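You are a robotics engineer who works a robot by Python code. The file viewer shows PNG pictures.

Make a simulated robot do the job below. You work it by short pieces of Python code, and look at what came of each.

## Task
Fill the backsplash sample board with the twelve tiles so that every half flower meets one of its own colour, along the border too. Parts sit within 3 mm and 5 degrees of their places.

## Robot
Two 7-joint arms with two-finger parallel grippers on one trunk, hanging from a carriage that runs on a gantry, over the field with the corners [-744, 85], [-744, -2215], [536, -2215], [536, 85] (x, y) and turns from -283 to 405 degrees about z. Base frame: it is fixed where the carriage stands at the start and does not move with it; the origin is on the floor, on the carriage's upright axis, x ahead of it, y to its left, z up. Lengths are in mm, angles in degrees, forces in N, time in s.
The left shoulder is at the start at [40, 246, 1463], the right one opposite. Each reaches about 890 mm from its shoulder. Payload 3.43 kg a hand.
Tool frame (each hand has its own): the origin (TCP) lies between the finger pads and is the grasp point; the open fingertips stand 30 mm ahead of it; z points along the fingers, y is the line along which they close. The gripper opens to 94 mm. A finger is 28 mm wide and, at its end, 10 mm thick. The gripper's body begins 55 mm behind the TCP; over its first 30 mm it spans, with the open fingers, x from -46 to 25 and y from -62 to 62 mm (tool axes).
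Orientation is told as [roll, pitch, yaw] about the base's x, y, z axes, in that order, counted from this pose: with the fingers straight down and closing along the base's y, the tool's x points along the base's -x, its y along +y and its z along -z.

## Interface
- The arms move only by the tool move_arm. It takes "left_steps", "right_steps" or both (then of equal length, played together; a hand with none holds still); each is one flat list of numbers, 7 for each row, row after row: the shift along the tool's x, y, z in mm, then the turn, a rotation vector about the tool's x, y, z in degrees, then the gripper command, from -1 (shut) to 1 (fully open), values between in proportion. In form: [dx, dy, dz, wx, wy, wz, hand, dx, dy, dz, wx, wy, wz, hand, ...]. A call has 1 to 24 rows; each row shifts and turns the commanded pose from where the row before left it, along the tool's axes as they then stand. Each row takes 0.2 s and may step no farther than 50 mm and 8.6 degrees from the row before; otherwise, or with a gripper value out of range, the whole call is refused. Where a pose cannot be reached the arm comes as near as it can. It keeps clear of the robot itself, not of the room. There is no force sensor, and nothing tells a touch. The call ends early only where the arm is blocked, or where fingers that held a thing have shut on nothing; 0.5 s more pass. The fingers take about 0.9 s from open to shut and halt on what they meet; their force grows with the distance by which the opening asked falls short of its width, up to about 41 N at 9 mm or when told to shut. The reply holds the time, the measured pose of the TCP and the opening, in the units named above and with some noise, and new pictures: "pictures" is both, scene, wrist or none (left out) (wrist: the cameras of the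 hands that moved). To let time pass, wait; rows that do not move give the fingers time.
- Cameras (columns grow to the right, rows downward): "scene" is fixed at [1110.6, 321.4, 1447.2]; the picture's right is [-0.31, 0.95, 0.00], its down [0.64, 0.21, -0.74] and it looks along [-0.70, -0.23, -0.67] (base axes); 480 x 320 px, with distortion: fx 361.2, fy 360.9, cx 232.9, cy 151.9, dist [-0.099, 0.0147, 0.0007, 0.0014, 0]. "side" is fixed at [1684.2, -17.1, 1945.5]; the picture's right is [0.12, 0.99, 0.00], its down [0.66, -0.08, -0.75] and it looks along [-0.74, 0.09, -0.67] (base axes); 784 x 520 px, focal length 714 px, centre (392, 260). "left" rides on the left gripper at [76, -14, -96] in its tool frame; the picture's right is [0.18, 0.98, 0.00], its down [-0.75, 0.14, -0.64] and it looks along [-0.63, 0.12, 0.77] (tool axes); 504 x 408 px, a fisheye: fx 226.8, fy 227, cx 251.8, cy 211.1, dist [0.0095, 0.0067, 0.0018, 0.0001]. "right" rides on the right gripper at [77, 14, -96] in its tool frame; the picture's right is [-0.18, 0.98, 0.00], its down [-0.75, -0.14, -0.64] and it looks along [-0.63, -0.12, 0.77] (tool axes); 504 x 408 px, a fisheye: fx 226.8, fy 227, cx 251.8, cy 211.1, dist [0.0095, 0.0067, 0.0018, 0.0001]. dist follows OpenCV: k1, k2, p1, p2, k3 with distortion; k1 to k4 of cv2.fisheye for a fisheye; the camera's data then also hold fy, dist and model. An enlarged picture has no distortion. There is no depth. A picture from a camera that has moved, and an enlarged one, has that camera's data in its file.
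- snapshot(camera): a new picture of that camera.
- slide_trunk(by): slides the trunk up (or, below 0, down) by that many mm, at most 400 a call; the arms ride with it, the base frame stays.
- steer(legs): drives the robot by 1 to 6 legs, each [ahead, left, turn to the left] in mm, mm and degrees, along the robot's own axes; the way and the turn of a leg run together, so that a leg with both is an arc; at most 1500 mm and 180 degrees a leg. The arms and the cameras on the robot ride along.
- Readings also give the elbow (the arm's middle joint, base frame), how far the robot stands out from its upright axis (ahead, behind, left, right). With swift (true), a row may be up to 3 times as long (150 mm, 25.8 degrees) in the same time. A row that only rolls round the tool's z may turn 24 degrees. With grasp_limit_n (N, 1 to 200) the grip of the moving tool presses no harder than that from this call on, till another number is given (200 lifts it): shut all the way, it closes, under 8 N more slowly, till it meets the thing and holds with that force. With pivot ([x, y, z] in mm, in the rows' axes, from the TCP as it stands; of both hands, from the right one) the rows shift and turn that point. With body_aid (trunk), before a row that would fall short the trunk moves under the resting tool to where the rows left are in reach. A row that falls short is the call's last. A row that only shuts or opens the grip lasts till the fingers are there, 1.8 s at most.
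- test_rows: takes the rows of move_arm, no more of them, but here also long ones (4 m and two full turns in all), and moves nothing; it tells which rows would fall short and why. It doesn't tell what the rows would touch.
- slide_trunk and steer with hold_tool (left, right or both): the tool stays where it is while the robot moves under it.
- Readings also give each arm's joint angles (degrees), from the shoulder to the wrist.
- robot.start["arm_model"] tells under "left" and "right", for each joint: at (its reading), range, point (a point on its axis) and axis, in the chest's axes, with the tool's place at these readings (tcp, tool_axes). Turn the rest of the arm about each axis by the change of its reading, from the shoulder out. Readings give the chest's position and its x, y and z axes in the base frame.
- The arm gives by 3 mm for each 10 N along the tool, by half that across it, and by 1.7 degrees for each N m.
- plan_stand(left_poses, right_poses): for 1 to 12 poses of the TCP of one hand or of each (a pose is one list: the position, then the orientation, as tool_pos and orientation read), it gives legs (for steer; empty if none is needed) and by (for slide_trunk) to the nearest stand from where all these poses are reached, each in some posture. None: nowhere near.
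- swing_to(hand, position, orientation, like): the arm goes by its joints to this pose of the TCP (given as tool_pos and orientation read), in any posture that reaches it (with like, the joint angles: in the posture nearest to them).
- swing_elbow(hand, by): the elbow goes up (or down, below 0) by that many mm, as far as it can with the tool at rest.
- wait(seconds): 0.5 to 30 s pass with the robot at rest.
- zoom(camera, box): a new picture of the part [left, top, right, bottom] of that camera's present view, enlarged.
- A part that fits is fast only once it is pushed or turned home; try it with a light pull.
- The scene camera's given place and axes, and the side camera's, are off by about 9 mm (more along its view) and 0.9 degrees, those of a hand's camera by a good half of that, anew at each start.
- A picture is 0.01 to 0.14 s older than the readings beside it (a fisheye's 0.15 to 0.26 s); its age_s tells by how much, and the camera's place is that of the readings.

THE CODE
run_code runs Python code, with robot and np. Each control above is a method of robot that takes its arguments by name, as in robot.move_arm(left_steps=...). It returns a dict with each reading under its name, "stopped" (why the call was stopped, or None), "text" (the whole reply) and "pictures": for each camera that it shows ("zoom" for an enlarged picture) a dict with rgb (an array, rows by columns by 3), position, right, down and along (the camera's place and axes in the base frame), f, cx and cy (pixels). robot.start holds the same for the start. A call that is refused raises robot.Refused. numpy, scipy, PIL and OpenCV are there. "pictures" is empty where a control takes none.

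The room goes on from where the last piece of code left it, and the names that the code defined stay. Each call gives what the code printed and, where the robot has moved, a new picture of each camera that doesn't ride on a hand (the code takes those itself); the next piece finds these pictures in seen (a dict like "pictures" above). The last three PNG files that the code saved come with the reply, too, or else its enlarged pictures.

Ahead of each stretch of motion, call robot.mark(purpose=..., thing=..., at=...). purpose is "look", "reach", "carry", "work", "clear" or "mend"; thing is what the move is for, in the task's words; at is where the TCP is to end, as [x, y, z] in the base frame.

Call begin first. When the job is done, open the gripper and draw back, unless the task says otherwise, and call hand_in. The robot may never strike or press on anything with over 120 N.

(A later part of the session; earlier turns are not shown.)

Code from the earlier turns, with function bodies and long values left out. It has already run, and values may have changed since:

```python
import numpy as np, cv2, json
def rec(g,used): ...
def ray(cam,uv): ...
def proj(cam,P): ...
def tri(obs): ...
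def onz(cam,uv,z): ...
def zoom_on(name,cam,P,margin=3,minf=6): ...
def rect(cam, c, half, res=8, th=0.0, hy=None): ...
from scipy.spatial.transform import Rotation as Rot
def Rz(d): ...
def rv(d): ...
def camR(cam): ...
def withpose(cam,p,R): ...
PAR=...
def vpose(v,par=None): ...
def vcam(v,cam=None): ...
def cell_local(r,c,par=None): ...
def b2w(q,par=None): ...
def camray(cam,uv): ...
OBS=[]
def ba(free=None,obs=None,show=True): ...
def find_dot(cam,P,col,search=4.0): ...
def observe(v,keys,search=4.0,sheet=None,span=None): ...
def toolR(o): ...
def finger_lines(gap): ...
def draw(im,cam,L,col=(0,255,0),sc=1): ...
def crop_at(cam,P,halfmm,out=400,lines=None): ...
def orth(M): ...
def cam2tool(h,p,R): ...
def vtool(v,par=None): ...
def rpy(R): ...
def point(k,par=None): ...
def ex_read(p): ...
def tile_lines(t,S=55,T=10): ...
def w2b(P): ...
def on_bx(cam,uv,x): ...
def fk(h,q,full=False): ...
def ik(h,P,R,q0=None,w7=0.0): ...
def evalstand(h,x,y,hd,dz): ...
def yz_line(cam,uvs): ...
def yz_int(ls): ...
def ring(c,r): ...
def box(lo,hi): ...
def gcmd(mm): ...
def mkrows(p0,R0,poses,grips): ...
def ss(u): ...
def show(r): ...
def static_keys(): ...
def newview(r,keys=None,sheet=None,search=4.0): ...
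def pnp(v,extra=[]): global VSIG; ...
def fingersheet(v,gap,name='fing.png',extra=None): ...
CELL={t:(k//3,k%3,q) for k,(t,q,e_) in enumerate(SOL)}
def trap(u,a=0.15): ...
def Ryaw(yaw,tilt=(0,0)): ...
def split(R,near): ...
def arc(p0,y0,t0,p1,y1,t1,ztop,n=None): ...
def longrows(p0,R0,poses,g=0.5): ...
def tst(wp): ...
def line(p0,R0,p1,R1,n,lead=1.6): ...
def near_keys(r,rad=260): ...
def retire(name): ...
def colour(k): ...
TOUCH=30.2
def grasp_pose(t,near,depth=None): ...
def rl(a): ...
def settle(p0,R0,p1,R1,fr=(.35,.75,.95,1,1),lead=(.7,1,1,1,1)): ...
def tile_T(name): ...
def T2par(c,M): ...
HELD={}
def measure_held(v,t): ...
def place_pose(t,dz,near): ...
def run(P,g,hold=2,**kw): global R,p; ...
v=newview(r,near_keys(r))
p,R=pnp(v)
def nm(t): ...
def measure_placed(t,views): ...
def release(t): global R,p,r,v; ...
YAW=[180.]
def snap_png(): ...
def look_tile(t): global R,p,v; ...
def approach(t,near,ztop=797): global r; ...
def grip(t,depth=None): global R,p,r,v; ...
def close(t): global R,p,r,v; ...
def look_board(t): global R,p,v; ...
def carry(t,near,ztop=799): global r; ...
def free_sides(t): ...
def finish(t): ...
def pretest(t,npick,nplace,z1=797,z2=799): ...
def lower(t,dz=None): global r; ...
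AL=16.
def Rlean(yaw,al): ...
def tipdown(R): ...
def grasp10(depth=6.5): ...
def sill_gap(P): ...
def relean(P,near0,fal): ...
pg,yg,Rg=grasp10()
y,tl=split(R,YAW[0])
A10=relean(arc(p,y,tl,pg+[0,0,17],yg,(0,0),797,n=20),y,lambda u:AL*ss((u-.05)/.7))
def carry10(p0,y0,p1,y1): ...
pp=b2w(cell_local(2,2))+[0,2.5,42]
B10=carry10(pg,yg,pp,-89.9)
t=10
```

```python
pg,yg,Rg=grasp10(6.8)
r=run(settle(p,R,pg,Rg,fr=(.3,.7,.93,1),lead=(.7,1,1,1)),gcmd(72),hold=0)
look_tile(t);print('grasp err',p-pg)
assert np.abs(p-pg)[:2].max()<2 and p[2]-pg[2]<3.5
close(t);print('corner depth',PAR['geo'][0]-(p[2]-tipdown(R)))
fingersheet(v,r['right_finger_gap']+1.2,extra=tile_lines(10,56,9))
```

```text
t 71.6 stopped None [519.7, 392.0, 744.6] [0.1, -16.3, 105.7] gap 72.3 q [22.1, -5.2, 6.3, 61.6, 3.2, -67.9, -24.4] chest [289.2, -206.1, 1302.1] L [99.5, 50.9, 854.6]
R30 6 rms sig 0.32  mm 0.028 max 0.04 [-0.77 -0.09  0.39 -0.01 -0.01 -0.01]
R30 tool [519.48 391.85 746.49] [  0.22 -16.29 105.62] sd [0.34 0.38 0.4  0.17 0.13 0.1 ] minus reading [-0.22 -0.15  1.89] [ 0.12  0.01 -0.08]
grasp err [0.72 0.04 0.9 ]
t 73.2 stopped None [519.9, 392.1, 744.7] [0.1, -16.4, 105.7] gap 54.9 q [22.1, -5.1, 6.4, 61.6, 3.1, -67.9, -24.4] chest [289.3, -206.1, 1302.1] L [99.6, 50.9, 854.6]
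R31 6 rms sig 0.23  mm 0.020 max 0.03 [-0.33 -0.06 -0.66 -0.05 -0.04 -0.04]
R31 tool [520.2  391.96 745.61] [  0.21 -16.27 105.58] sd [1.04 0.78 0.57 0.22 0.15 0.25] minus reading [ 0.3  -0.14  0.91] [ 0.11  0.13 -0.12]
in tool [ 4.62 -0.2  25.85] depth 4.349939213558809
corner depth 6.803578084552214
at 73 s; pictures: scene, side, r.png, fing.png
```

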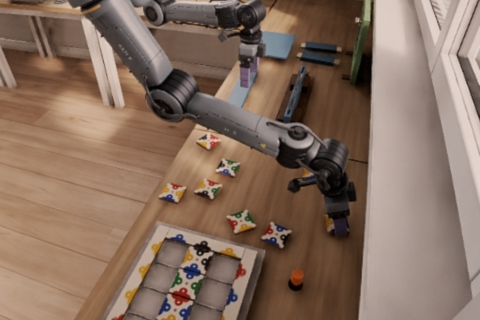

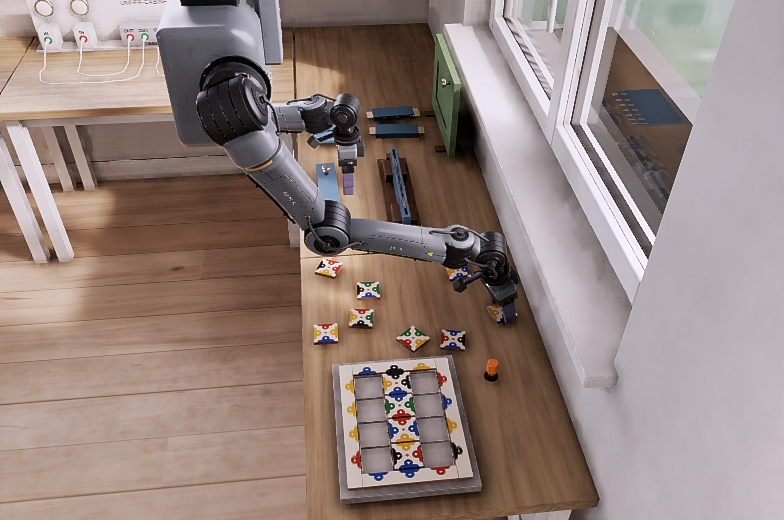

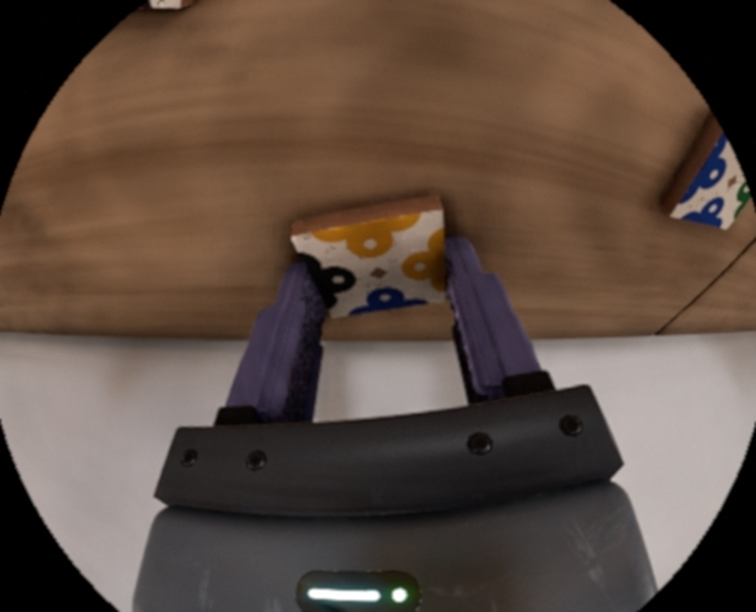

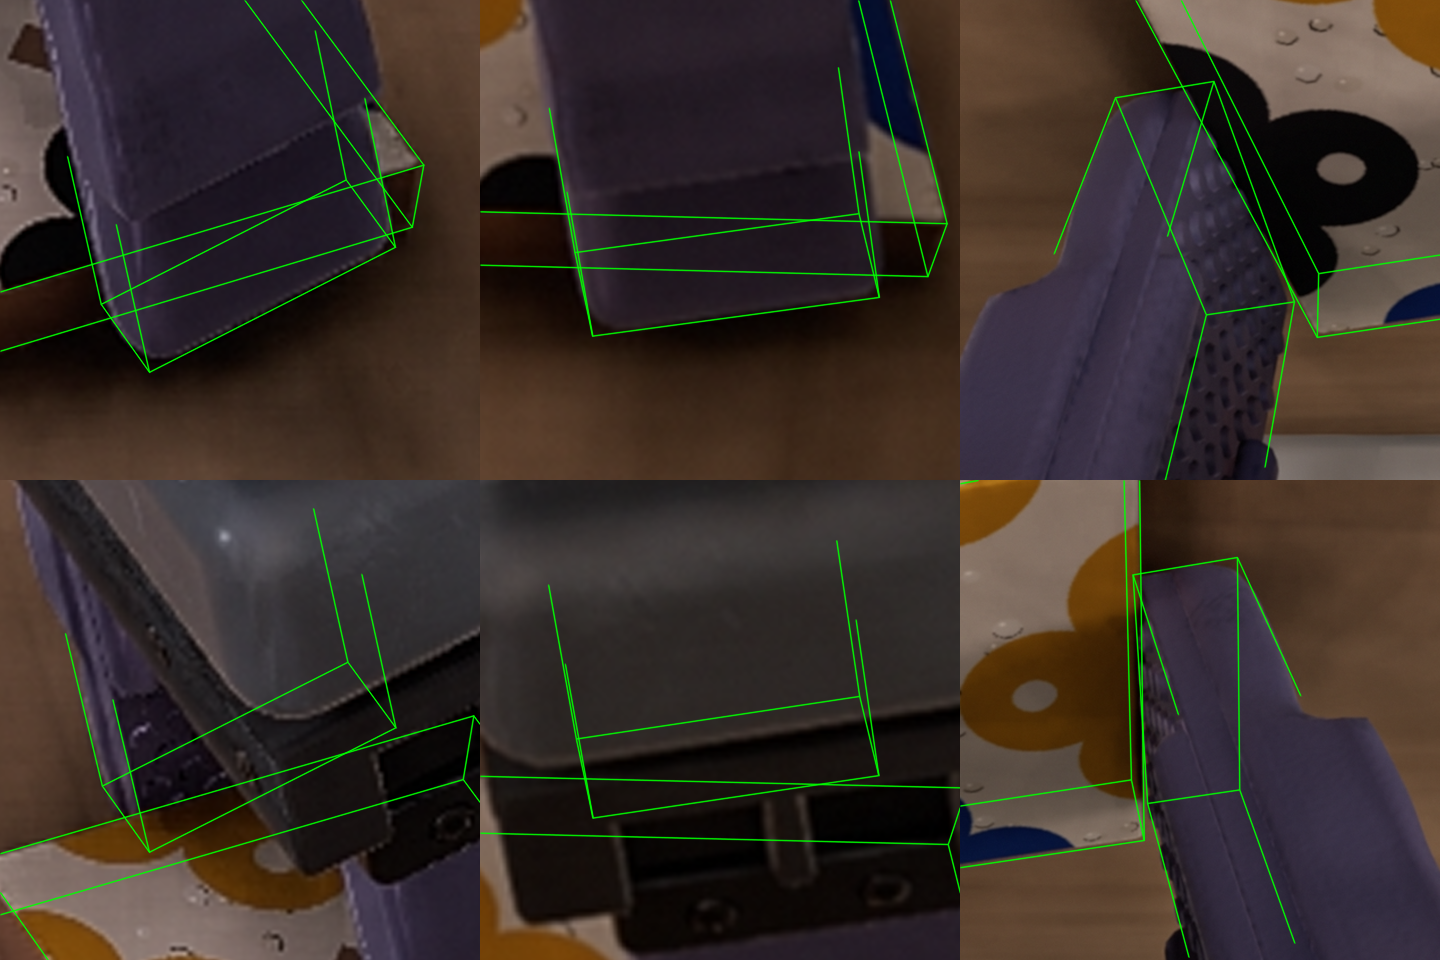

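```python
AL=16.27
p1,y1,t1=place_pose(t,17,-90);y0,_=split(R,YAW[0]);print(p1,y1,t1)
B=relean(arc(p,y0,(0,0),p1,y1,(0,0),806,n=26),y0,lambda u:AL);n=len(B)
B=[(a+np.array([-0.55,-0.83,0])*35*np.sin(np.pi*min(1,(i+1)/(n-2)))**2,Q) for i,(a,Q) in enumerate(B)]
print(sill_gap(B));tx=robot.test_rows(right_steps=longrows(p,R,B[2:]))['text'];print(tx);assert tx.startswith('every')
robot.mark(purpose='carry',thing=nm(t),at=rl(place_pose(t,3.5,-90)[0]))
r=run(B[:4],-1,hold=0)
v=newview(r,[('t8',0)]);old=HELD['c'].copy();h=measure_held(v,t)
assert h is not None and np.linalg.norm(HELD['c']-old)<1.2
r=run(B[4:],-1,hold=2);YAW[0]=y1
look_board(t)
```

```text
[851.67 174.97 785.67] -90.02434224978322 [-16.27  -0.2 ]
[ 30.  31.  36.  43.  51.  59.  68.  77.  87.  96. 105. 113. 118. 123. 127. 130. 133. 135. 137. 137. 138. 138. 139. 140. 141. 141.]
every row is in reach
t 74.5 stopped None [521.7, 381.4, 802.4] [-0.2, -16.1, 88.3] gap 54.9 q [18.6, -3.5, -2.8, 75.3, 17.7, -77.4, -13.3] chest [289.3, -206.0, 1302.1] L [99.7, 51.1, 854.6]
held [522.36 382.64  -1.69 776.01  -0.22  -0.35] sd [0.07 0.37 0.2  0.33 0.32 0.32] res [0.34 0.32 0.29 0.28] in tool [ 4.74 -0.14 25.56] moved [ 0.12  0.06 -0.29]
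t 79.4 stopped None [852.1, 177.9, 787.9] [0.3, -16.3, -89.6] gap 54.9 q [20.4, 24.0, 5.5, 55.5, 69.4, -106.2, 91.2] chest [289.2, -206.2, 1302.6] L [99.5, 50.9, 854.6]
R33 22 rms sig 6.13  mm 0.560 max 2.62 [-0.15  0.41  0.29  0.02 -0.   -0.06]
R33 tool [852.38 176.74 786.44] [  0.27 -16.21 -89.84] sd [0.08 0.07 0.09 0.03 0.02 0.02] minus reading [ 0.28 -1.16 -1.46] [-0.03  0.09 -0.24]
held [ 852.36  174.16 -179.67  760.47    0.14   -0.1 ] sd [0.06 0.37 0.2  0.33 0.32 0.32] res [0.31 0.3  0.27 0.25] in tool [ 4.78 -0.15 25.65] moved [ 0.03 -0.02  0.09]
tile vs cell [ 0.8   2.01 17.91] yaw 0.25 tilt [ 0.14 -0.1 ]
at 79 s; pictures: scene, side, r.png, held.png
```

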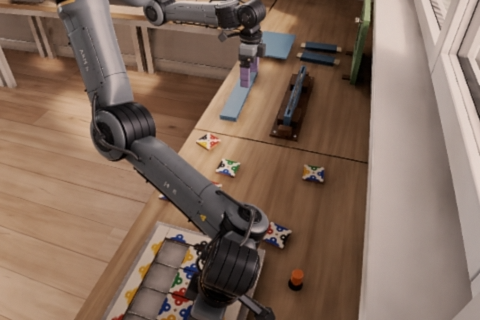

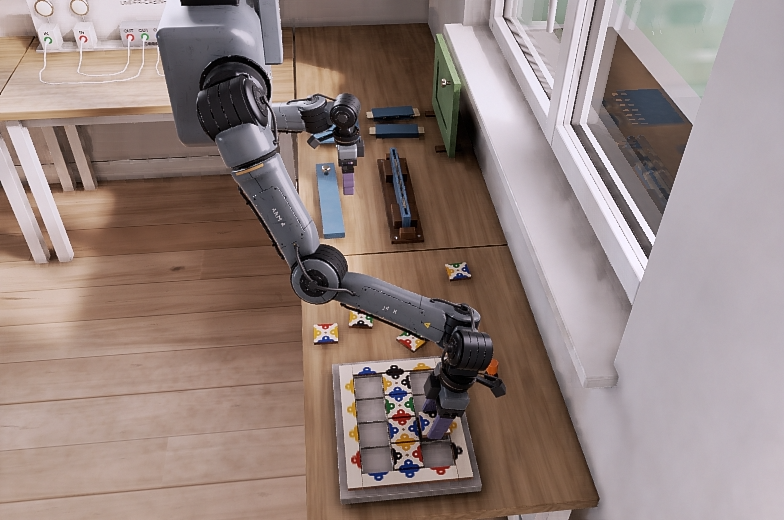

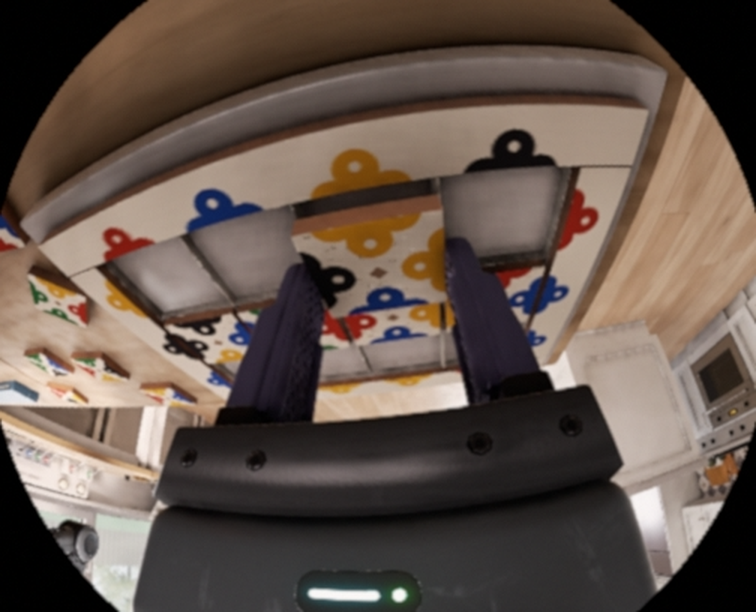

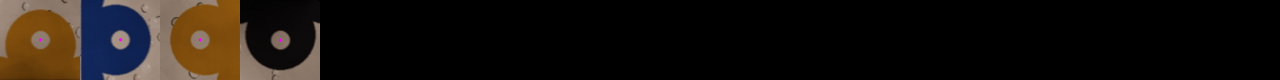

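```python
_pnp=pnp
def resid(v):
    c=vcam(v);Rc=np.array([c['right'],c['down'],c['along']]).T;E={}
    for o in OBS:
        if o[0]==v:
            d=Rc@o[2];d/=np.linalg.norm(d);E[o[1]]=np.linalg.norm(np.cross(point(o[1])-c['position'],d))
    return E
def pnp(v,extra=[]):
    out=_pnp(v,extra);E=resid(v);bad=[k for k,e in E.items() if e>0.7 and k[0][0] in 'pb']
    if 0<len(bad)<=3 and len(E)-len(bad)>=6:
        print('dropped',{k:round(E[k],2) for k in bad});OBS[:]=[o for o in OBS if not(o[0]==v and o[1] in bad)];out=_pnp(v,extra)
    return out
p,R=pnp(v);h=measure_held(v,t);PAR['t10']=T2par(*h)
fingersheet(v,r['right_finger_gap']+1.2,extra=tile_lines(10,56,9))
```

```text
R33 22 rms sig 6.13  mm 0.560 max 2.62 [-0.15  0.41  0.29  0.02 -0.   -0.06]
R33 tool [852.38 176.74 786.44] [  0.27 -16.21 -89.84] sd [0.08 0.07 0.09 0.03 0.02 0.02] minus reading [ 0.28 -1.16 -1.46] [-0.03  0.09 -0.24]
dropped {('p6', 2): np.float64(2.62)}
R33 21 rms sig 0.46  mm 0.045 max 0.09 [-0.18  0.42  0.26  0.02 -0.   -0.05]
R33 tool [852.36 176.75 786.42] [  0.27 -16.22 -89.83] sd [0.08 0.07 0.09 0.03 0.02 0.02] minus reading [ 0.26 -1.15 -1.48] [-0.03  0.08 -0.23]
held [ 852.33  174.17 -179.67  760.45    0.14   -0.1 ] sd [0.06 0.37 0.2  0.33 0.32 0.32] res [0.31 0.3  0.26 0.25] in tool [ 4.78 -0.15 25.65] moved [-0. -0.  0.]
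at 79 s; pictures: held.png, fing.png
```

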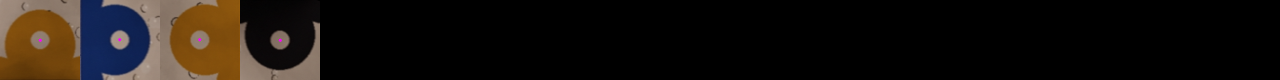

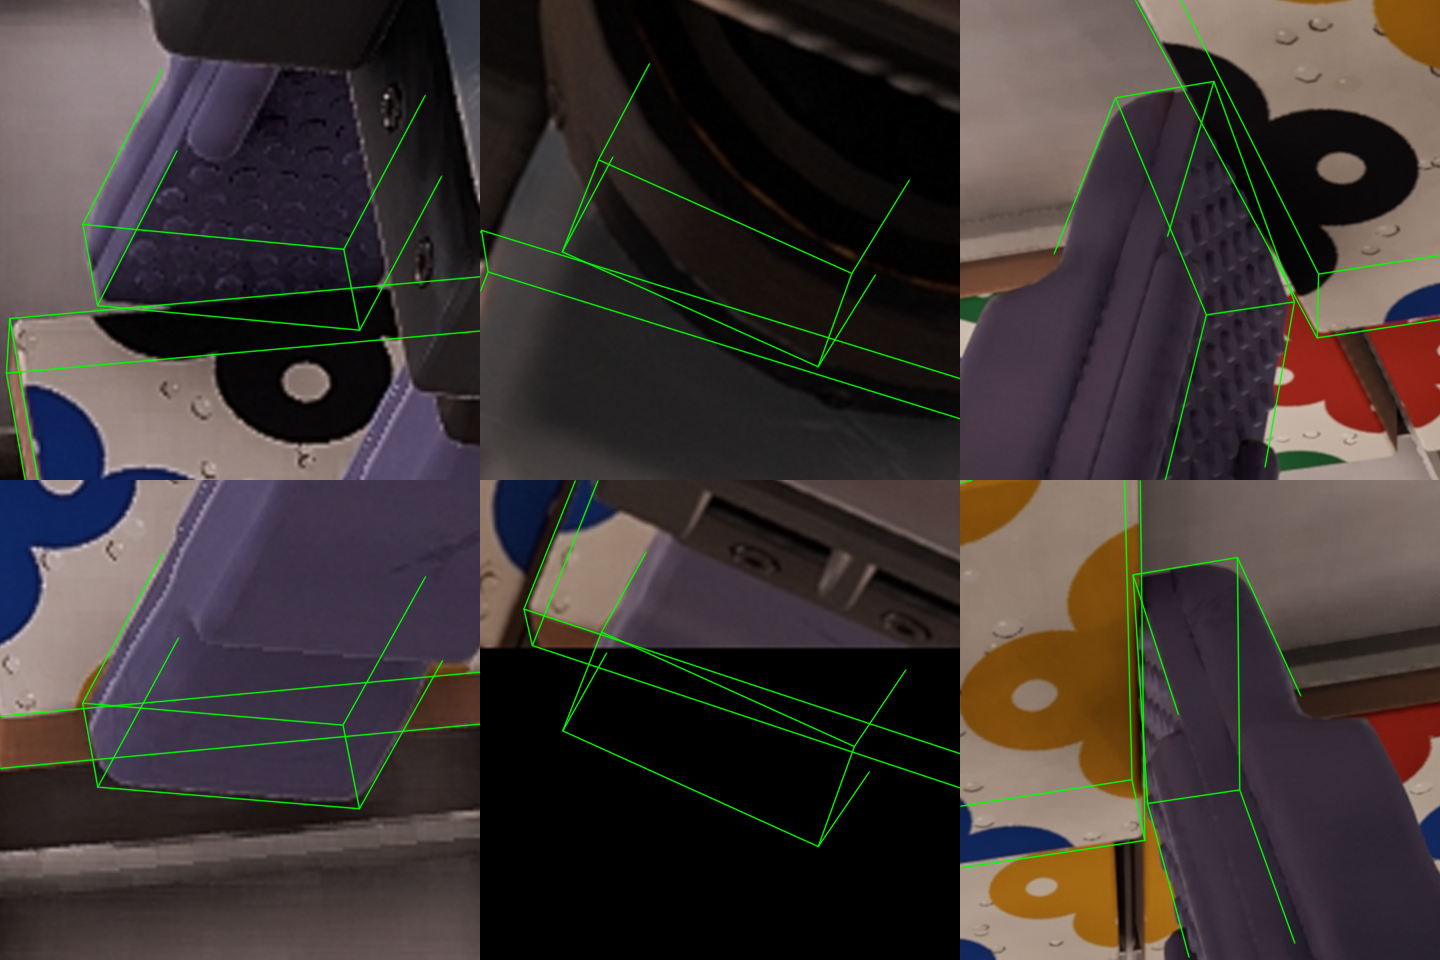

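```python
PAR['t10']=PAR['t10'][:3].copy();OBS[:]=[o for o in OBS if o[1][0]!='t10']
lower(t,dz=3.7);finish(t)
```

```text
dz 3.7
t 80.6 stopped None [851.0, 176.3, 771.9] [0.3, -16.2, -90.1] gap 54.9 q [21.5, 21.7, 9.2, 52.9, 68.3, -101.5, 90.8] chest [289.2, -206.0, 1302.6] L [99.4, 51.1, 854.7]
R34 21 rms sig 0.39  mm 0.037 max 0.07 [-0.53 -0.88  0.09 -0.12 -0.1   0.04]
R34 tool [851.88 174.59 773.08] [  0.38 -16.25 -90.24] sd [0.07 0.06 0.09 0.03 0.02 0.02] minus reading [ 0.88 -1.71  1.18] [ 0.08 -0.05 -0.14]
held [851.89 172.01 179.97 747.12   0.1   -0.22] sd [0.06 0.37 0.2  0.33 0.32 0.32] res [0.3  0.29 0.26 0.24] in tool [ 4.79 -0.15 25.65] moved [ 0.01 -0.   -0.  ]
tile vs cell [ 0.33 -0.15  4.56] yaw -0.11 tilt [ 0.1  -0.22]
t 81.4 stopped None [851.6, 174.6, 773.5] [0.3, -16.2, -90.1] gap 72.3 q [21.3, 21.8, 9.2, 53.1, 68.4, -101.6, 90.7] chest [289.3, -206.1, 1302.6] L [99.6, 50.9, 854.6]
R35 17 rms sig 0.44  mm 0.040 max 0.10 [-0.91  0.66 -0.74 -0.02 -0.09 -0.01]
R35 tool [851.89 174.63 772.56] [  0.35 -16.25 -90.23] sd [0.08 0.08 0.1  0.04 0.02 0.02] minus reading [ 0.29  0.03 -0.94] [ 0.05 -0.05 -0.13]
placed 10 (2, 2) [4, 2] off [ 0.31 -0.13  0.11] yaw -0.10 tilt [-0.09 -0.04] maxres 0.3
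at 81 s; pictures: scene, side, held.png, r.png
```

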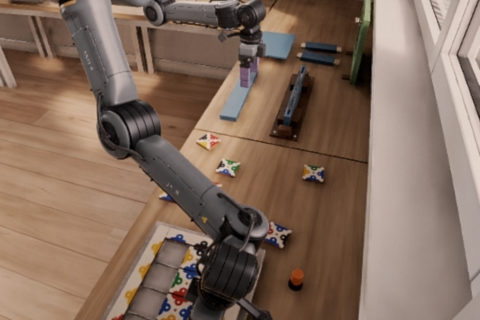

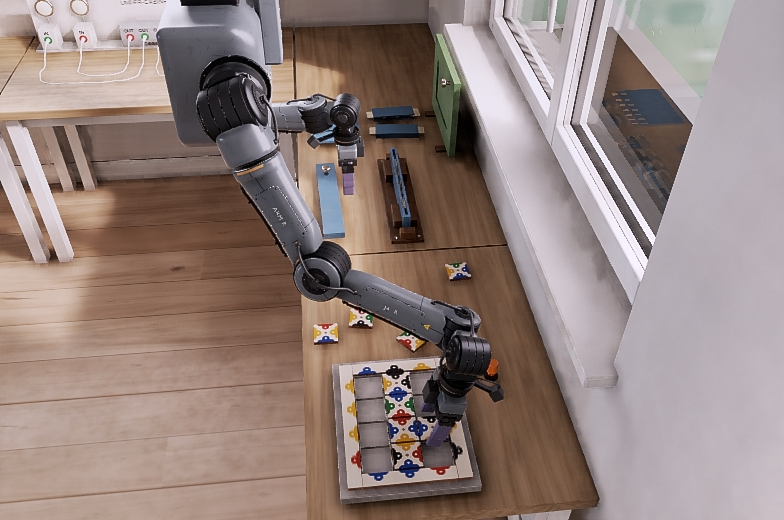

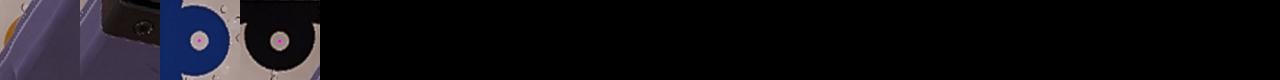

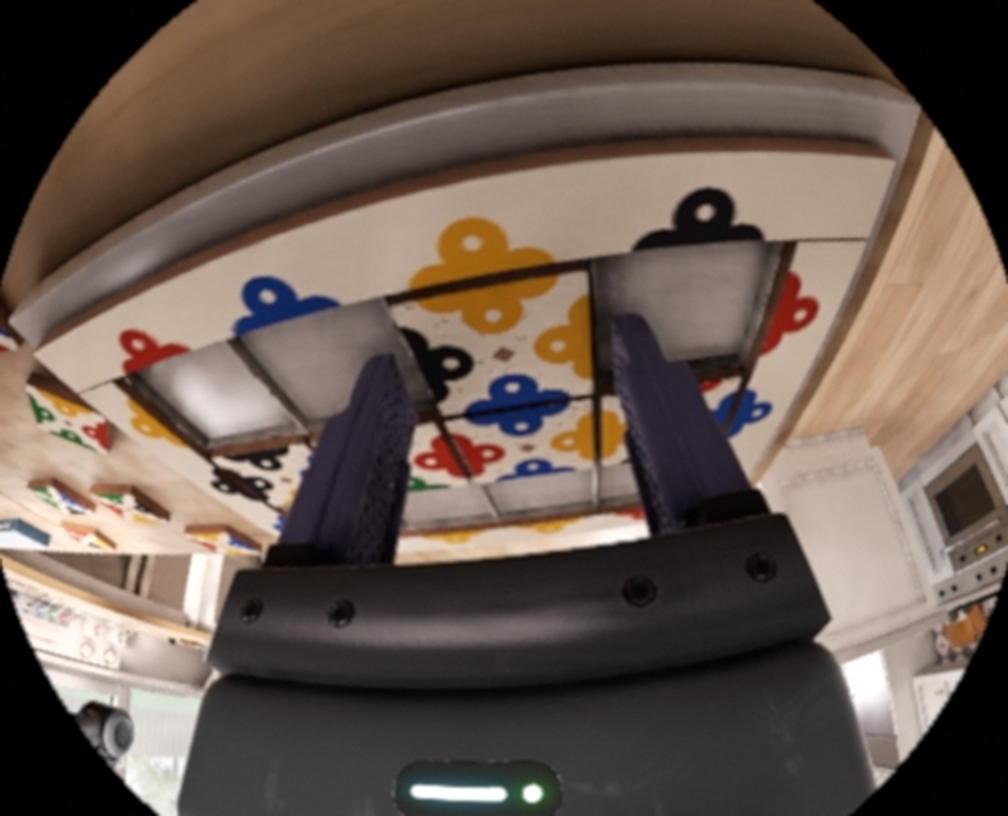

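```python
def pretest(t,npick,nplace,z1=797,z2=799):
    pg,yg=grasp_pose(t,npick);y,tl=split(R,YAW[0])
    A=arc(p,y,tl,pg+[0,0,16],yg,(0,0),z1)
    yp=yg+(PAR['board'][2]-90*CELL[t][2]-PAR['t%d'%t][2]);yp=nplace+(yp-nplace+180)%360-180
    assert abs(yp-nplace)<5
    pp=b2w(cell_local(*CELL[t][:2]))+[0,0,41];B=arc(pg,yg,(0,0),pp,yp,(0,0),z2)
    sub=lambda X:[X[i] for i in sorted(set(np.round(np.linspace(1,len(X)-1,11)).astype(int)))]
    P=sub(A)+[(pg,Ryaw(yg))]+sub(B)+[(pp-[0,0,13],Ryaw(yp))]
    tx=robot.test_rows(right_steps=longrows(p,R,P))['text'];print(t,round(yg),round(yp),tx[:170],'sill',sill_gap(A+B).min(),'lifter',round(min(np.linalg.norm(a[:2]-[707,328]) for a,Q in A+B)));return tx=='every row is in reach'
def carry(t,near,ztop=799):
    global r
    y,tl=split(R,YAW[0]);p1,y1,t1=place_pose(t,16,near);assert abs(y1-near)<5,y1
    robot.mark(purpose='carry',thing=nm(t),at=rl(place_pose(t,4,near)[0]))
    r=run(arc(p,y,tl,p1,y1,t1,ztop),-1,hold=3);YAW[0]=y1
    return look_board(t)
DEPTH=4.3
t=2
assert pretest(t,-2,90,z1=801)
approach(t,-2,801);grip(t);carry(t,90);lower(t);finish(t)
```

```text
2 -2 90 every row is in reach sill 141.0 lifter 172
t 85.5 stopped None [412.5, 78.3, 763.2] [-0.2, 0.2, -2.5] gap 72.3 q [-12.2, 12.5, -39.0, 109.5, 44.3, -93.0, 88.2] chest [289.0, -207.9, 1303.7] L [99.5, 51.0, 854.6]
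R36 14 rms sig 0.34  mm 0.031 max 0.05 [-0.65  0.41 -0.74 -0.02 -0.17 -0.03]
R36 tool [413.75  77.43 764.06] [-0.16  0.18 -2.5 ] sd [0.11 0.11 0.1  0.04 0.04 0.01] minus reading [ 1.25 -0.87  0.86] [ 0.04 -0.02 -0.  ]
hover err [-0.31 -0.85  2.66]
t 86.7 stopped None [413.6, 79.8, 745.6] [-0.2, 0.2, -2.1] gap 72.3 q [-13.8, 9.4, -35.9, 106.2, 43.2, -89.4, 85.2] chest [289.0, -207.9, 1303.7] L [99.5, 50.9, 854.6]
R37 13 rms sig 0.43  mm 0.039 max 0.06 [ 1.12  0.79 -1.    0.09 -0.17 -0.42]
R37 tool [414.04  78.72 745.46] [-0.18  0.21 -2.55] sd [0.1  0.1  0.1  0.04 0.04 0.01] minus reading [ 0.44 -1.08 -0.14] [ 0.02  0.01 -0.45]
grasp err [-0.02  0.45  0.06]
t 88.3 stopped None [413.7, 79.7, 745.6] [-0.2, 0.3, -1.9] gap 55.4 q [-13.8, 9.4, -35.9, 106.2, 43.2, -89.4, 85.1] chest [289.1, -207.9, 1303.7] L [99.5, 50.9, 854.6]
R38 13 rms sig 0.35  mm 0.032 max 0.05 [ 0.92  0.27 -1.32  0.11 -0.17 -0.04]
R38 tool [414.11  78.77 745.05] [-0.16  0.2  -2.06] sd [0.15 0.12 0.14 0.04 0.05 0.02] minus reading [ 0.41 -0.93 -0.55] [ 0.04 -0.1  -0.16]
in tool [-0.03 -0.24 25.54] depth 4.656389302261875
t 92.2 stopped None [791.1, 170.4, 785.5] [-0.1, -0.1, 89.8] gap 55.4 q [4.2, 3.1, 35.9, 90.8, 0.9, -95.8, -37.6] chest [289.0, -208.0, 1303.7] L [99.5, 50.9, 854.6]
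R39 32 rms sig 1.28  mm 0.114 max 0.50 [-0.63  0.86 -0.12  0.14 -0.    0.01]
R39 tool [791.89 170.47 785.57] [-0.06 -0.14 89.91] sd [0.06 0.08 0.05 0.03 0.02 0.01] minus reading [0.79 0.07 0.07] [ 0.04 -0.04  0.11]
held [792.1  170.73  89.73 760.09   0.41   0.06] sd [0.07 0.28 0.2  0.42 0.47 0.46] res [0.28 0.24 0.34 0.31] in tool [-0.2  -0.18 25.49] moved [-0.17  0.06 -0.06]
tile vs cell [ 0.59 -1.34 17.53] yaw -0.35 tilt [0.41 0.06]
dz 5.71174662319136
t 93.3 stopped None [790.4, 172.9, 773.2] [-0.1, -0.1, 90.5] gap 55.4 q [4.4, 3.2, 35.7, 88.7, 0.8, -93.9, -37.6] chest [289.0, -207.9, 1303.7] L [99.5, 50.9, 854.6]
R40 32 rms sig 0.79  mm 0.070 max 0.12 [ 0.18 -1.27 -0.27  0.11  0.04  0.03]
R40 tool [790.92 172.11 774.09] [-0.04 -0.11 90.39] sd [0.05 0.07 0.05 0.03 0.01 0.01] minus reading [ 0.52 -0.79  0.89] [ 0.06 -0.01 -0.11]
held [791.12 172.37  90.21 748.62   0.37   0.08] sd [0.06 0.28 0.2  0.42 0.47 0.46] res [0.34 0.29 0.41 0.37] in tool [-0.2  -0.18 25.48] moved [-0.    0.   -0.01]
tile vs cell [-0.39  0.29  6.06] yaw 0.13 tilt [0.37 0.08]
t 94.1 stopped None [790.5, 172.9, 773.3] [-0.1, -0.1, 90.5] gap 72.4 q [4.4, 3.2, 35.7, 88.7, 0.8, -93.9, -37.7] chest [289.1, -207.9, 1303.7] L [99.6, 50.9, 854.6]
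R41 32 rms sig 0.78  mm 0.069 max 0.13 [-0.14 -0.79 -0.91  0.12  0.03  0.02]
R41 tool [790.77 172.62 773.58] [-0.07 -0.14 90.37] sd [0.05 0.07 0.04 0.03 0.01 0.01] minus reading [ 0.27 -0.28  0.28] [ 0.03 -0.04 -0.13]
placed 2 (1, 2) [4, 1] off [-0.12 -0.03  0.03] yaw -0.51 tilt [-0.09 -0.03] maxres 0.6
at 94 s; pictures: scene, side, held.png, r.png
```

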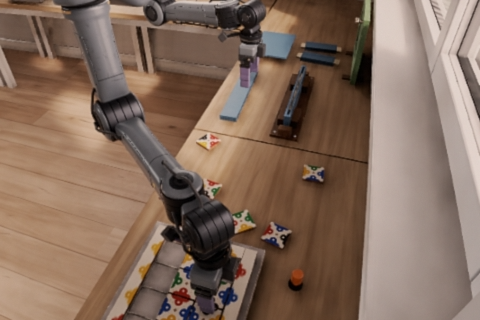

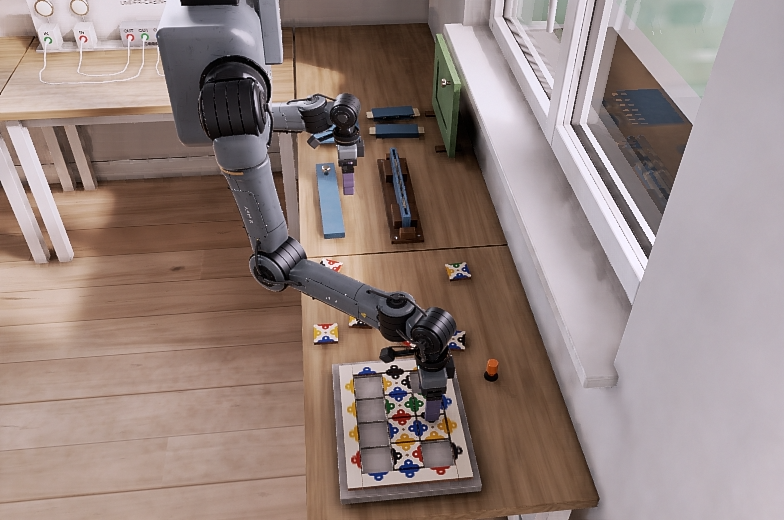

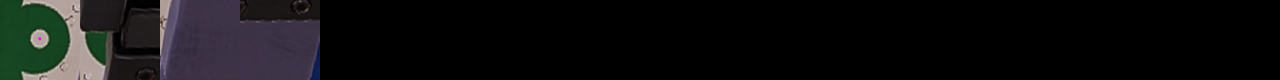

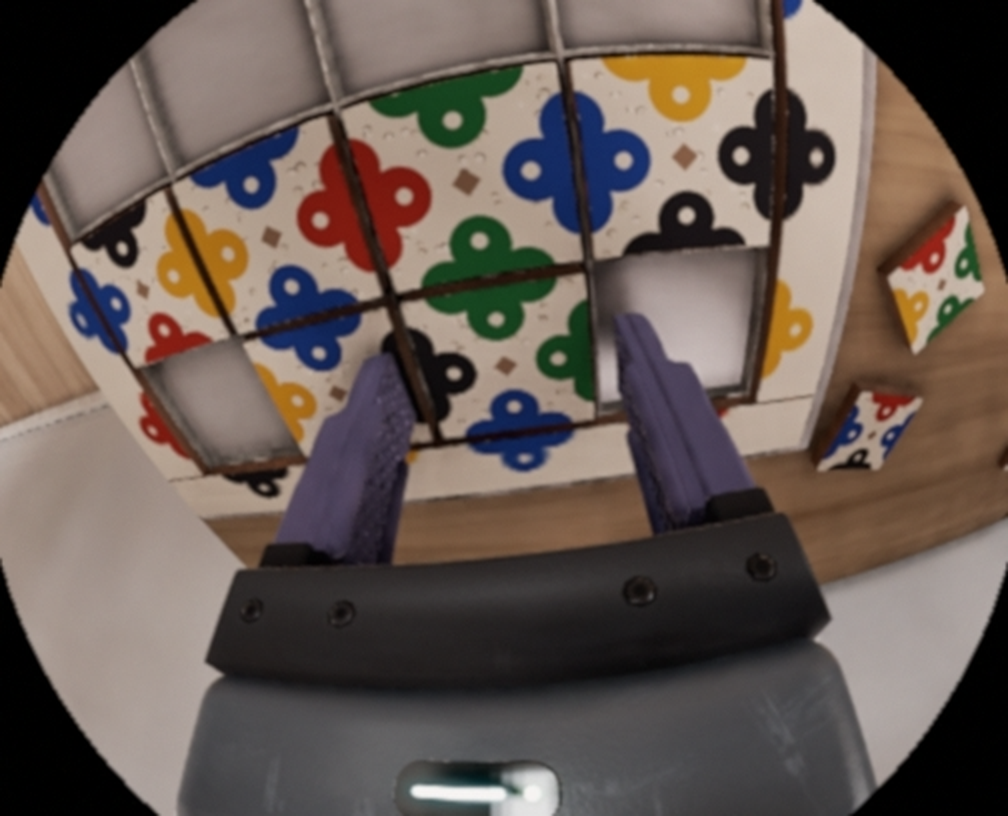

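```python
t=8
assert pretest(t,94,90)
approach(t,94);grip(t);carry(t,90);lower(t);finish(t)
```

```text
8 94 90 every row is in reach sill 55.0 lifter 122
t 98.2 stopped None [365.1, 313.7, 759.8] [0.1, 0.3, 93.9] gap 72.4 q [20.4, -8.4, -19.8, 65.0, 11.4, -87.2, 5.3] chest [289.1, -208.0, 1303.7] L [99.6, 50.9, 854.6]
R42 6 rms sig 0.36  mm 0.032 max 0.05 [-1.3   0.26 -0.51 -0.02 -0.04 -0.04]
R42 tool [364.71 313.41 759.98] [-0.05  0.39 94.03] sd [0.31 0.57 0.53 0.24 0.11 0.05] minus reading [-0.39 -0.29  0.18] [-0.15  0.09  0.13]
hover err [-0.68 -0.7  -1.42]
t 99.5 stopped None [365.3, 314.4, 747.4] [0.1, -0.2, 94.0] gap 72.4 q [20.5, -8.7, -19.1, 62.4, 11.0, -84.2, 5.2] chest [289.0, -207.8, 1303.7] L [99.5, 51.1, 854.6]
R43 6 rms sig 0.29  mm 0.025 max 0.04 [-1.28 -0.97  0.9  -0.04 -0.05 -0.05]
R43 tool [365.53 313.11 746.7 ] [ 0.1  -0.17 94.02] sd [0.28 0.5  0.51 0.23 0.1  0.06] minus reading [ 0.23 -1.29 -0.7 ] [0.   0.03 0.02]
grasp err [ 0.14 -1.01  1.3 ]
t 100.8 stopped None [366.1, 312.5, 746.5] [0.1, -0.2, 94.0] gap 55.2 q [20.4, -8.7, -19.1, 62.6, 11.0, -84.3, 5.2] chest [289.1, -208.0, 1303.7] L [99.5, 50.9, 854.6]
R44 6 rms sig 0.32  mm 0.029 max 0.03 [-1.13 -0.77 -0.74  0.02  0.13 -0.04]
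R44 tool [365.78 313.64 746.35] [ 0.22 -0.26 94.  ] sd [1.4  1.07 0.58 0.26 0.14 0.23] minus reading [-0.32  1.14 -0.15] [ 0.12 -0.06  0.  ]
in tool [-0.53 -0.24 26.84] depth 3.3561029334821946
t 106.0 stopped None [851.5, 53.7, 786.7] [-0.3, 0.0, 90.3] gap 55.4 q [-1.1, -0.8, 53.2, 98.1, 2.6, -96.6, -56.8] chest [289.0, -207.9, 1303.9] L [99.5, 50.9, 854.6]
R45 20 rms sig 0.86  mm 0.080 max 0.15 [ 0.34 -0.28 -0.03 -0.02  0.02 -0.07]
R45 tool [852.63  53.44 785.95] [-0.23 -0.02 90.3 ] sd [0.11 0.09 0.09 0.04 0.03 0.02] minus reading [ 1.13 -0.26 -0.75] [ 0.07 -0.02  0.  ]
held [852.94  54.07   0.37 759.06  -0.17  -0.41] sd [0.07 0.29 0.2  0.43 0.47 0.46] res [0.36 0.33 0.3  0.26] in tool [-0.62 -0.21 26.9 ] moved [-0.1   0.03  0.06]
tile vs cell [ 1.22  2.02 16.5 ] yaw 0.29 tilt [-0.17 -0.41]
dz 2.3
t 107.1 stopped None [850.2, 51.5, 772.0] [0.2, 0.1, 90.0] gap 55.4 q [-1.0, -1.1, 53.6, 96.1, 2.6, -94.9, -56.8] chest [289.1, -207.9, 1303.9] L [99.6, 50.9, 854.6]
R46 19 rms sig 0.77  mm 0.070 max 0.14 [-0.75  0.41 -0.06  0.05  0.05 -0.05]
R46 tool [850.78  50.97 772.32] [ 0.26  0.11 89.8 ] sd [0.11 0.09 0.09 0.04 0.03 0.02] minus reading [ 0.58 -0.53  0.32] [ 0.06  0.01 -0.2 ]
held [850.86  51.52  -0.13 745.44  -0.31   0.1 ] sd [0.06 0.28 0.2  0.43 0.47 0.46] res [0.36 0.33 0.29 0.26] in tool [-0.61 -0.2  26.88] moved [ 0.01  0.01 -0.02]
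tile vs cell [-0.87 -0.52  2.88] yaw -0.21 tilt [-0.31  0.1 ]
t 107.9 stopped None [850.2, 51.5, 772.0] [0.2, 0.1, 90.0] gap 71.9 q [-1.0, -1.1, 53.6, 96.1, 2.6, -94.8, -56.8] chest [289.1, -207.9, 1303.9] L [99.5, 50.9, 854.6]
R47 20 rms sig 1.17  mm 0.109 max 0.40 [-0.46  0.5  -0.79  0.06  0.04 -0.03]
R47 tool [851.09  51.09 771.62] [ 0.24  0.1  89.81] sd [0.1  0.09 0.09 0.04 0.03 0.02] minus reading [ 0.89 -0.41 -0.38] [ 0.04 -0.   -0.19]
placed 8 (2, 0) [4, 1] off [-0.41 -0.43  0.03] yaw 0.12 tilt [ 0.11 -0.02] maxres 0.5
at 108 s; pictures: scene, side, held.png, r.png
```

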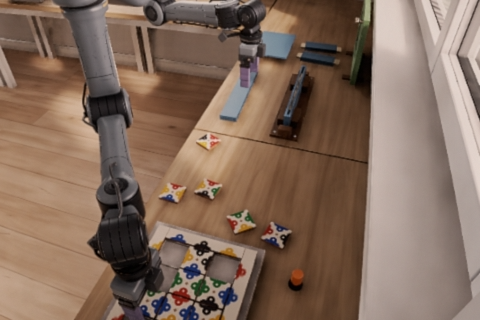

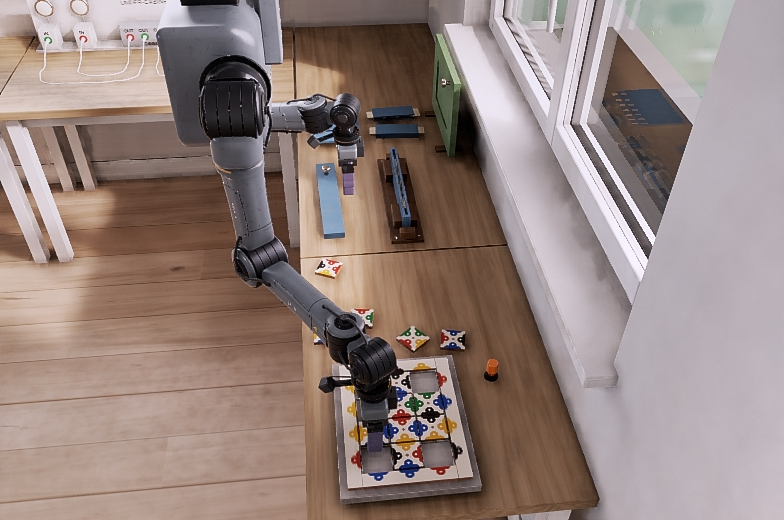

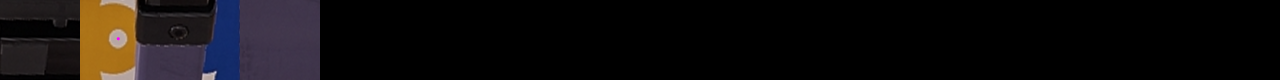

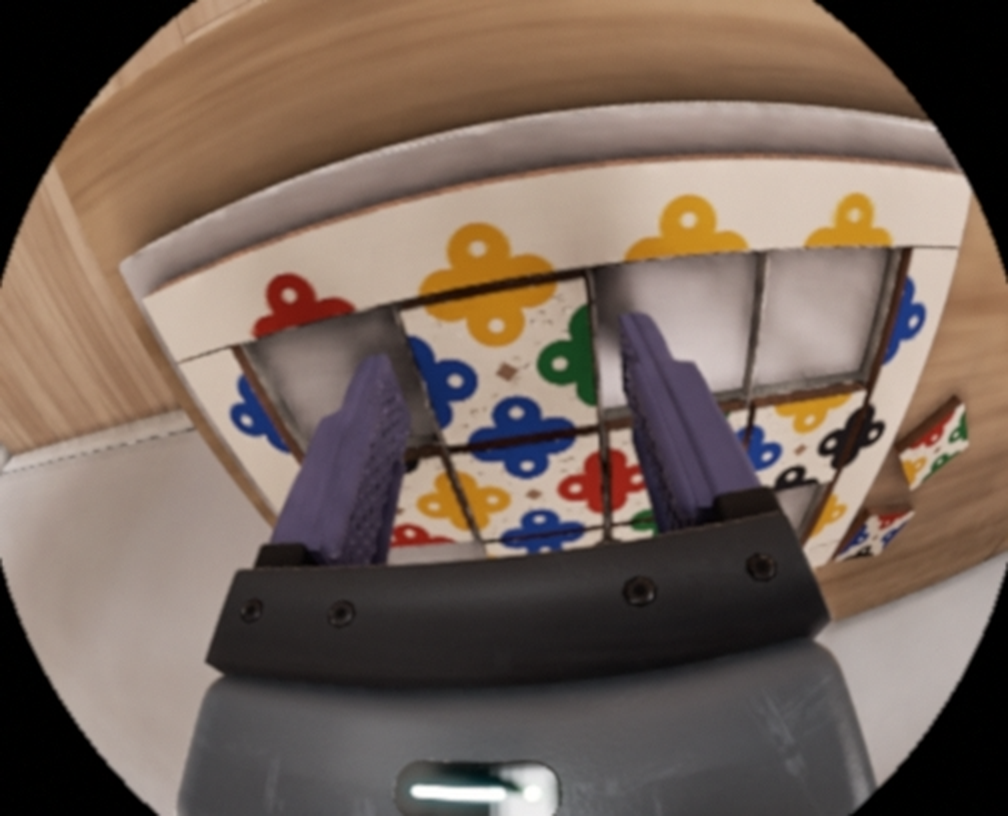

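```python
def blend(pc,Rc,g=.8,gr=.6):
    global p,R
    p=pc+(p-pc)*np.array([g,g,.9]);R=Rot.from_rotvec(gr*Rot.from_matrix(R@Rc.T).as_rotvec()).as_matrix()@Rc
def board_gap(P,held):
    pts=np.array([[sx*14,sy*46,30] for sx in(-1,1) for sy in(-1,1)]+([[sx*28,sy*28,35] for sx in(-1,1) for sy in(-1,1)] if held else []),float);m=99
    for (a,Q),(b,Q2) in zip(P[:-1],P[1:]):
        for u in(0,.5,1):
            q=w2b((a+pts@Q.T)*(1-u)+(b+pts@Q2.T)*u);d=np.linalg.norm(np.maximum(np.c_[abs(q[:,0])-161,abs(q[:,1])-133,q[:,2]],0),axis=1);m=min(m,d.min())
    return m
def approach(t,near,ztop=797):
    global r
    pg,yg=grasp_pose(t,near);y,tl=split(R,YAW[0]);P=arc(p,y,tl,pg+[0,0,16],yg,(0,0),ztop)
    print('board gap',board_gap(P[2:],False));assert board_gap(P[2:],False)>6
    robot.mark(purpose='reach',thing=nm(t),at=rl(pg))
    r=run(P,gcmd(72));YAW[0]=yg
    look_tile(t);print('hover err',p-pg-[0,0,16]);blend(*P[-1])
def carry(t,near,ztop=799):
    global r
    y,tl=split(R,YAW[0]);p1,y1,t1=place_pose(t,16,near);assert abs(y1-near)<5,y1
    P=arc(p,y,tl,p1,y1,t1,ztop);print('board gap',board_gap(P[:-2],True));assert board_gap(P[:-2],True)>6
    robot.mark(purpose='carry',thing=nm(t),at=rl(place_pose(t,5,near)[0]))
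    r=run(P,-1,hold=3 if len(P)!=22 else 2);YAW[0]=y1
    look_board(t);blend(*P[-1])
DEPTH=4.4
t=11
assert pretest(t,77,90)
approach(t,77);grip(t);carry(t,90);lower(t);finish(t)
```

```text
11 77 90 every row is in reach sill 108.0 lifter 116
board gap 7.292457204308807
t 111.2 stopped None [598.7, 260.0, 761.8] [-0.3, -0.1, 77.2] gap 71.9 q [7.4, 1.3, 3.8, 84.3, 16.1, -91.9, -8.0] chest [289.0, -207.9, 1303.9] L [99.5, 50.9, 854.6]
R48 16 rms sig 0.68  mm 0.062 max 0.13 [-0.93 -0.66  1.03 -0.03 -0.    0.02]
R48 tool [597.89 260.09 761.91] [-0.3   0.15 77.31] sd [0.08 0.24 0.13 0.09 0.04 0.02] minus reading [-0.81  0.09  0.11] [-0.    0.25  0.11]
hover err [-0.78 -0.42  0.6 ]
t 112.4 stopped None [599.9, 260.0, 744.1] [0.1, -0.1, 77.3] gap 71.9 q [7.7, 0.3, 5.4, 81.5, 15.5, -89.0, -8.8] chest [289.1, -207.9, 1303.9] L [99.5, 51.0, 854.6]
R49 13 rms sig 0.57  mm 0.051 max 0.09 [-1.58  0.58 -0.35 -0.01  0.03 -0.  ]
R49 tool [599.18 260.38 745.01] [ 0.23 -0.02 77.26] sd [0.07 0.22 0.13 0.09 0.04 0.02] minus reading [-0.72  0.38  0.91] [ 0.13  0.08 -0.04]
grasp err [ 0.52 -0.13 -0.29]
t 114.0 stopped None [599.9, 259.9, 743.9] [0.1, -0.1, 77.3] gap 55.4 q [7.7, 0.3, 5.5, 81.5, 15.5, -89.0, -8.8] chest [289.0, -207.9, 1303.9] L [99.5, 50.9, 854.6]
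R50 13 rms sig 0.46  mm 0.041 max 0.07 [-1.53  0.69 -0.37  0.04  0.01  0.01]
R50 tool [599.14 260.47 744.96] [ 0.24 -0.07 77.26] sd [0.09 0.23 0.18 0.1  0.05 0.02] minus reading [-0.76  0.57  1.06] [ 0.14  0.03 -0.04]
in tool [ 0.1  -0.24 25.45] depth 4.746906603036511
board gap 11.721059064743145
t 117.9 stopped None [911.1, 51.8, 784.4] [-0.1, 0.0, 89.7] gap 55.1 q [3.8, 6.0, 59.1, 88.3, -2.1, -95.4, -57.6] chest [289.0, -208.0, 1303.9] L [99.4, 50.9, 854.6]
R51 28 rms sig 1.19  mm 0.109 max 0.37 [ 0.18  1.08 -0.18  0.09 -0.05 -0.04]
R51 tool [911.59  52.61 784.02] [ 0.05 -0.   89.7 ] sd [0.08 0.08 0.09 0.03 0.02 0.01] minus reading [ 0.49  0.81 -0.38] [ 0.15 -0.    0.  ]
held [911.72  52.57  -0.19 758.75   0.03  -0.2 ] sd [0.07 0.28 0.2  0.42 0.47 0.46] res [0.37 0.34 0.31 0.27] in tool [ 0.04 -0.15 25.27] moved [-0.07  0.08 -0.19]
tile vs cell [-0.06  0.44 16.19] yaw -0.27 tilt [ 0.03 -0.2 ]
dz 5.933722041258321
t 119.0 stopped None [910.4, 51.7, 774.5] [-0.1, 0.1, 90.3] gap 55.1 q [3.8, 6.0, 59.2, 86.8, -2.4, -93.9, -57.9] chest [289.0, -208.0, 1303.9] L [99.5, 50.9, 854.6]
R52 27 rms sig 1.07  mm 0.099 max 0.38 [-0.12  0.59  0.43  0.04  0.11 -0.04]
R52 tool [911.71  51.72 775.2 ] [ 0.05  0.01 90.21] sd [0.08 0.08 0.09 0.03 0.02 0.02] minus reading [1.31 0.02 0.7 ] [ 0.15 -0.09 -0.09]
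held [911.84  51.68   0.32 749.95   0.01  -0.2 ] sd [0.06 0.28 0.2  0.42 0.47 0.46] res [0.38 0.35 0.31 0.27] in tool [ 0.04 -0.15 25.26] moved [ 0.    0.   -0.01]
tile vs cell [ 0.05 -0.45  7.39] yaw 0.24 tilt [ 0.01 -0.2 ]
t 119.8 stopped None [910.5, 51.7, 774.5] [-0.1, 0.1, 90.3] gap 72.3 q [3.8, 6.0, 59.2, 86.8, -2.4, -93.9, -57.9] chest [289.0, -207.9, 1303.9] L [99.5, 50.9, 854.6]
R53 25 rms sig 0.71  mm 0.067 max 0.16 [-0.3   0.68 -0.84  0.04  0.13 -0.04]
R53 tool [911.5   51.83 774.04] [ 0.07  0.   90.21] sd [0.08 0.08 0.09 0.03 0.02 0.02] minus reading [ 1.    0.13 -0.46] [ 0.17 -0.1  -0.09]
placed 11 (3, 0) [4, 1] off [-0.3  -0.5   0.09] yaw 0.13 tilt [0.14 0.05] maxres 0.8
at 120 s; pictures: scene, side, held.png, r.png
```

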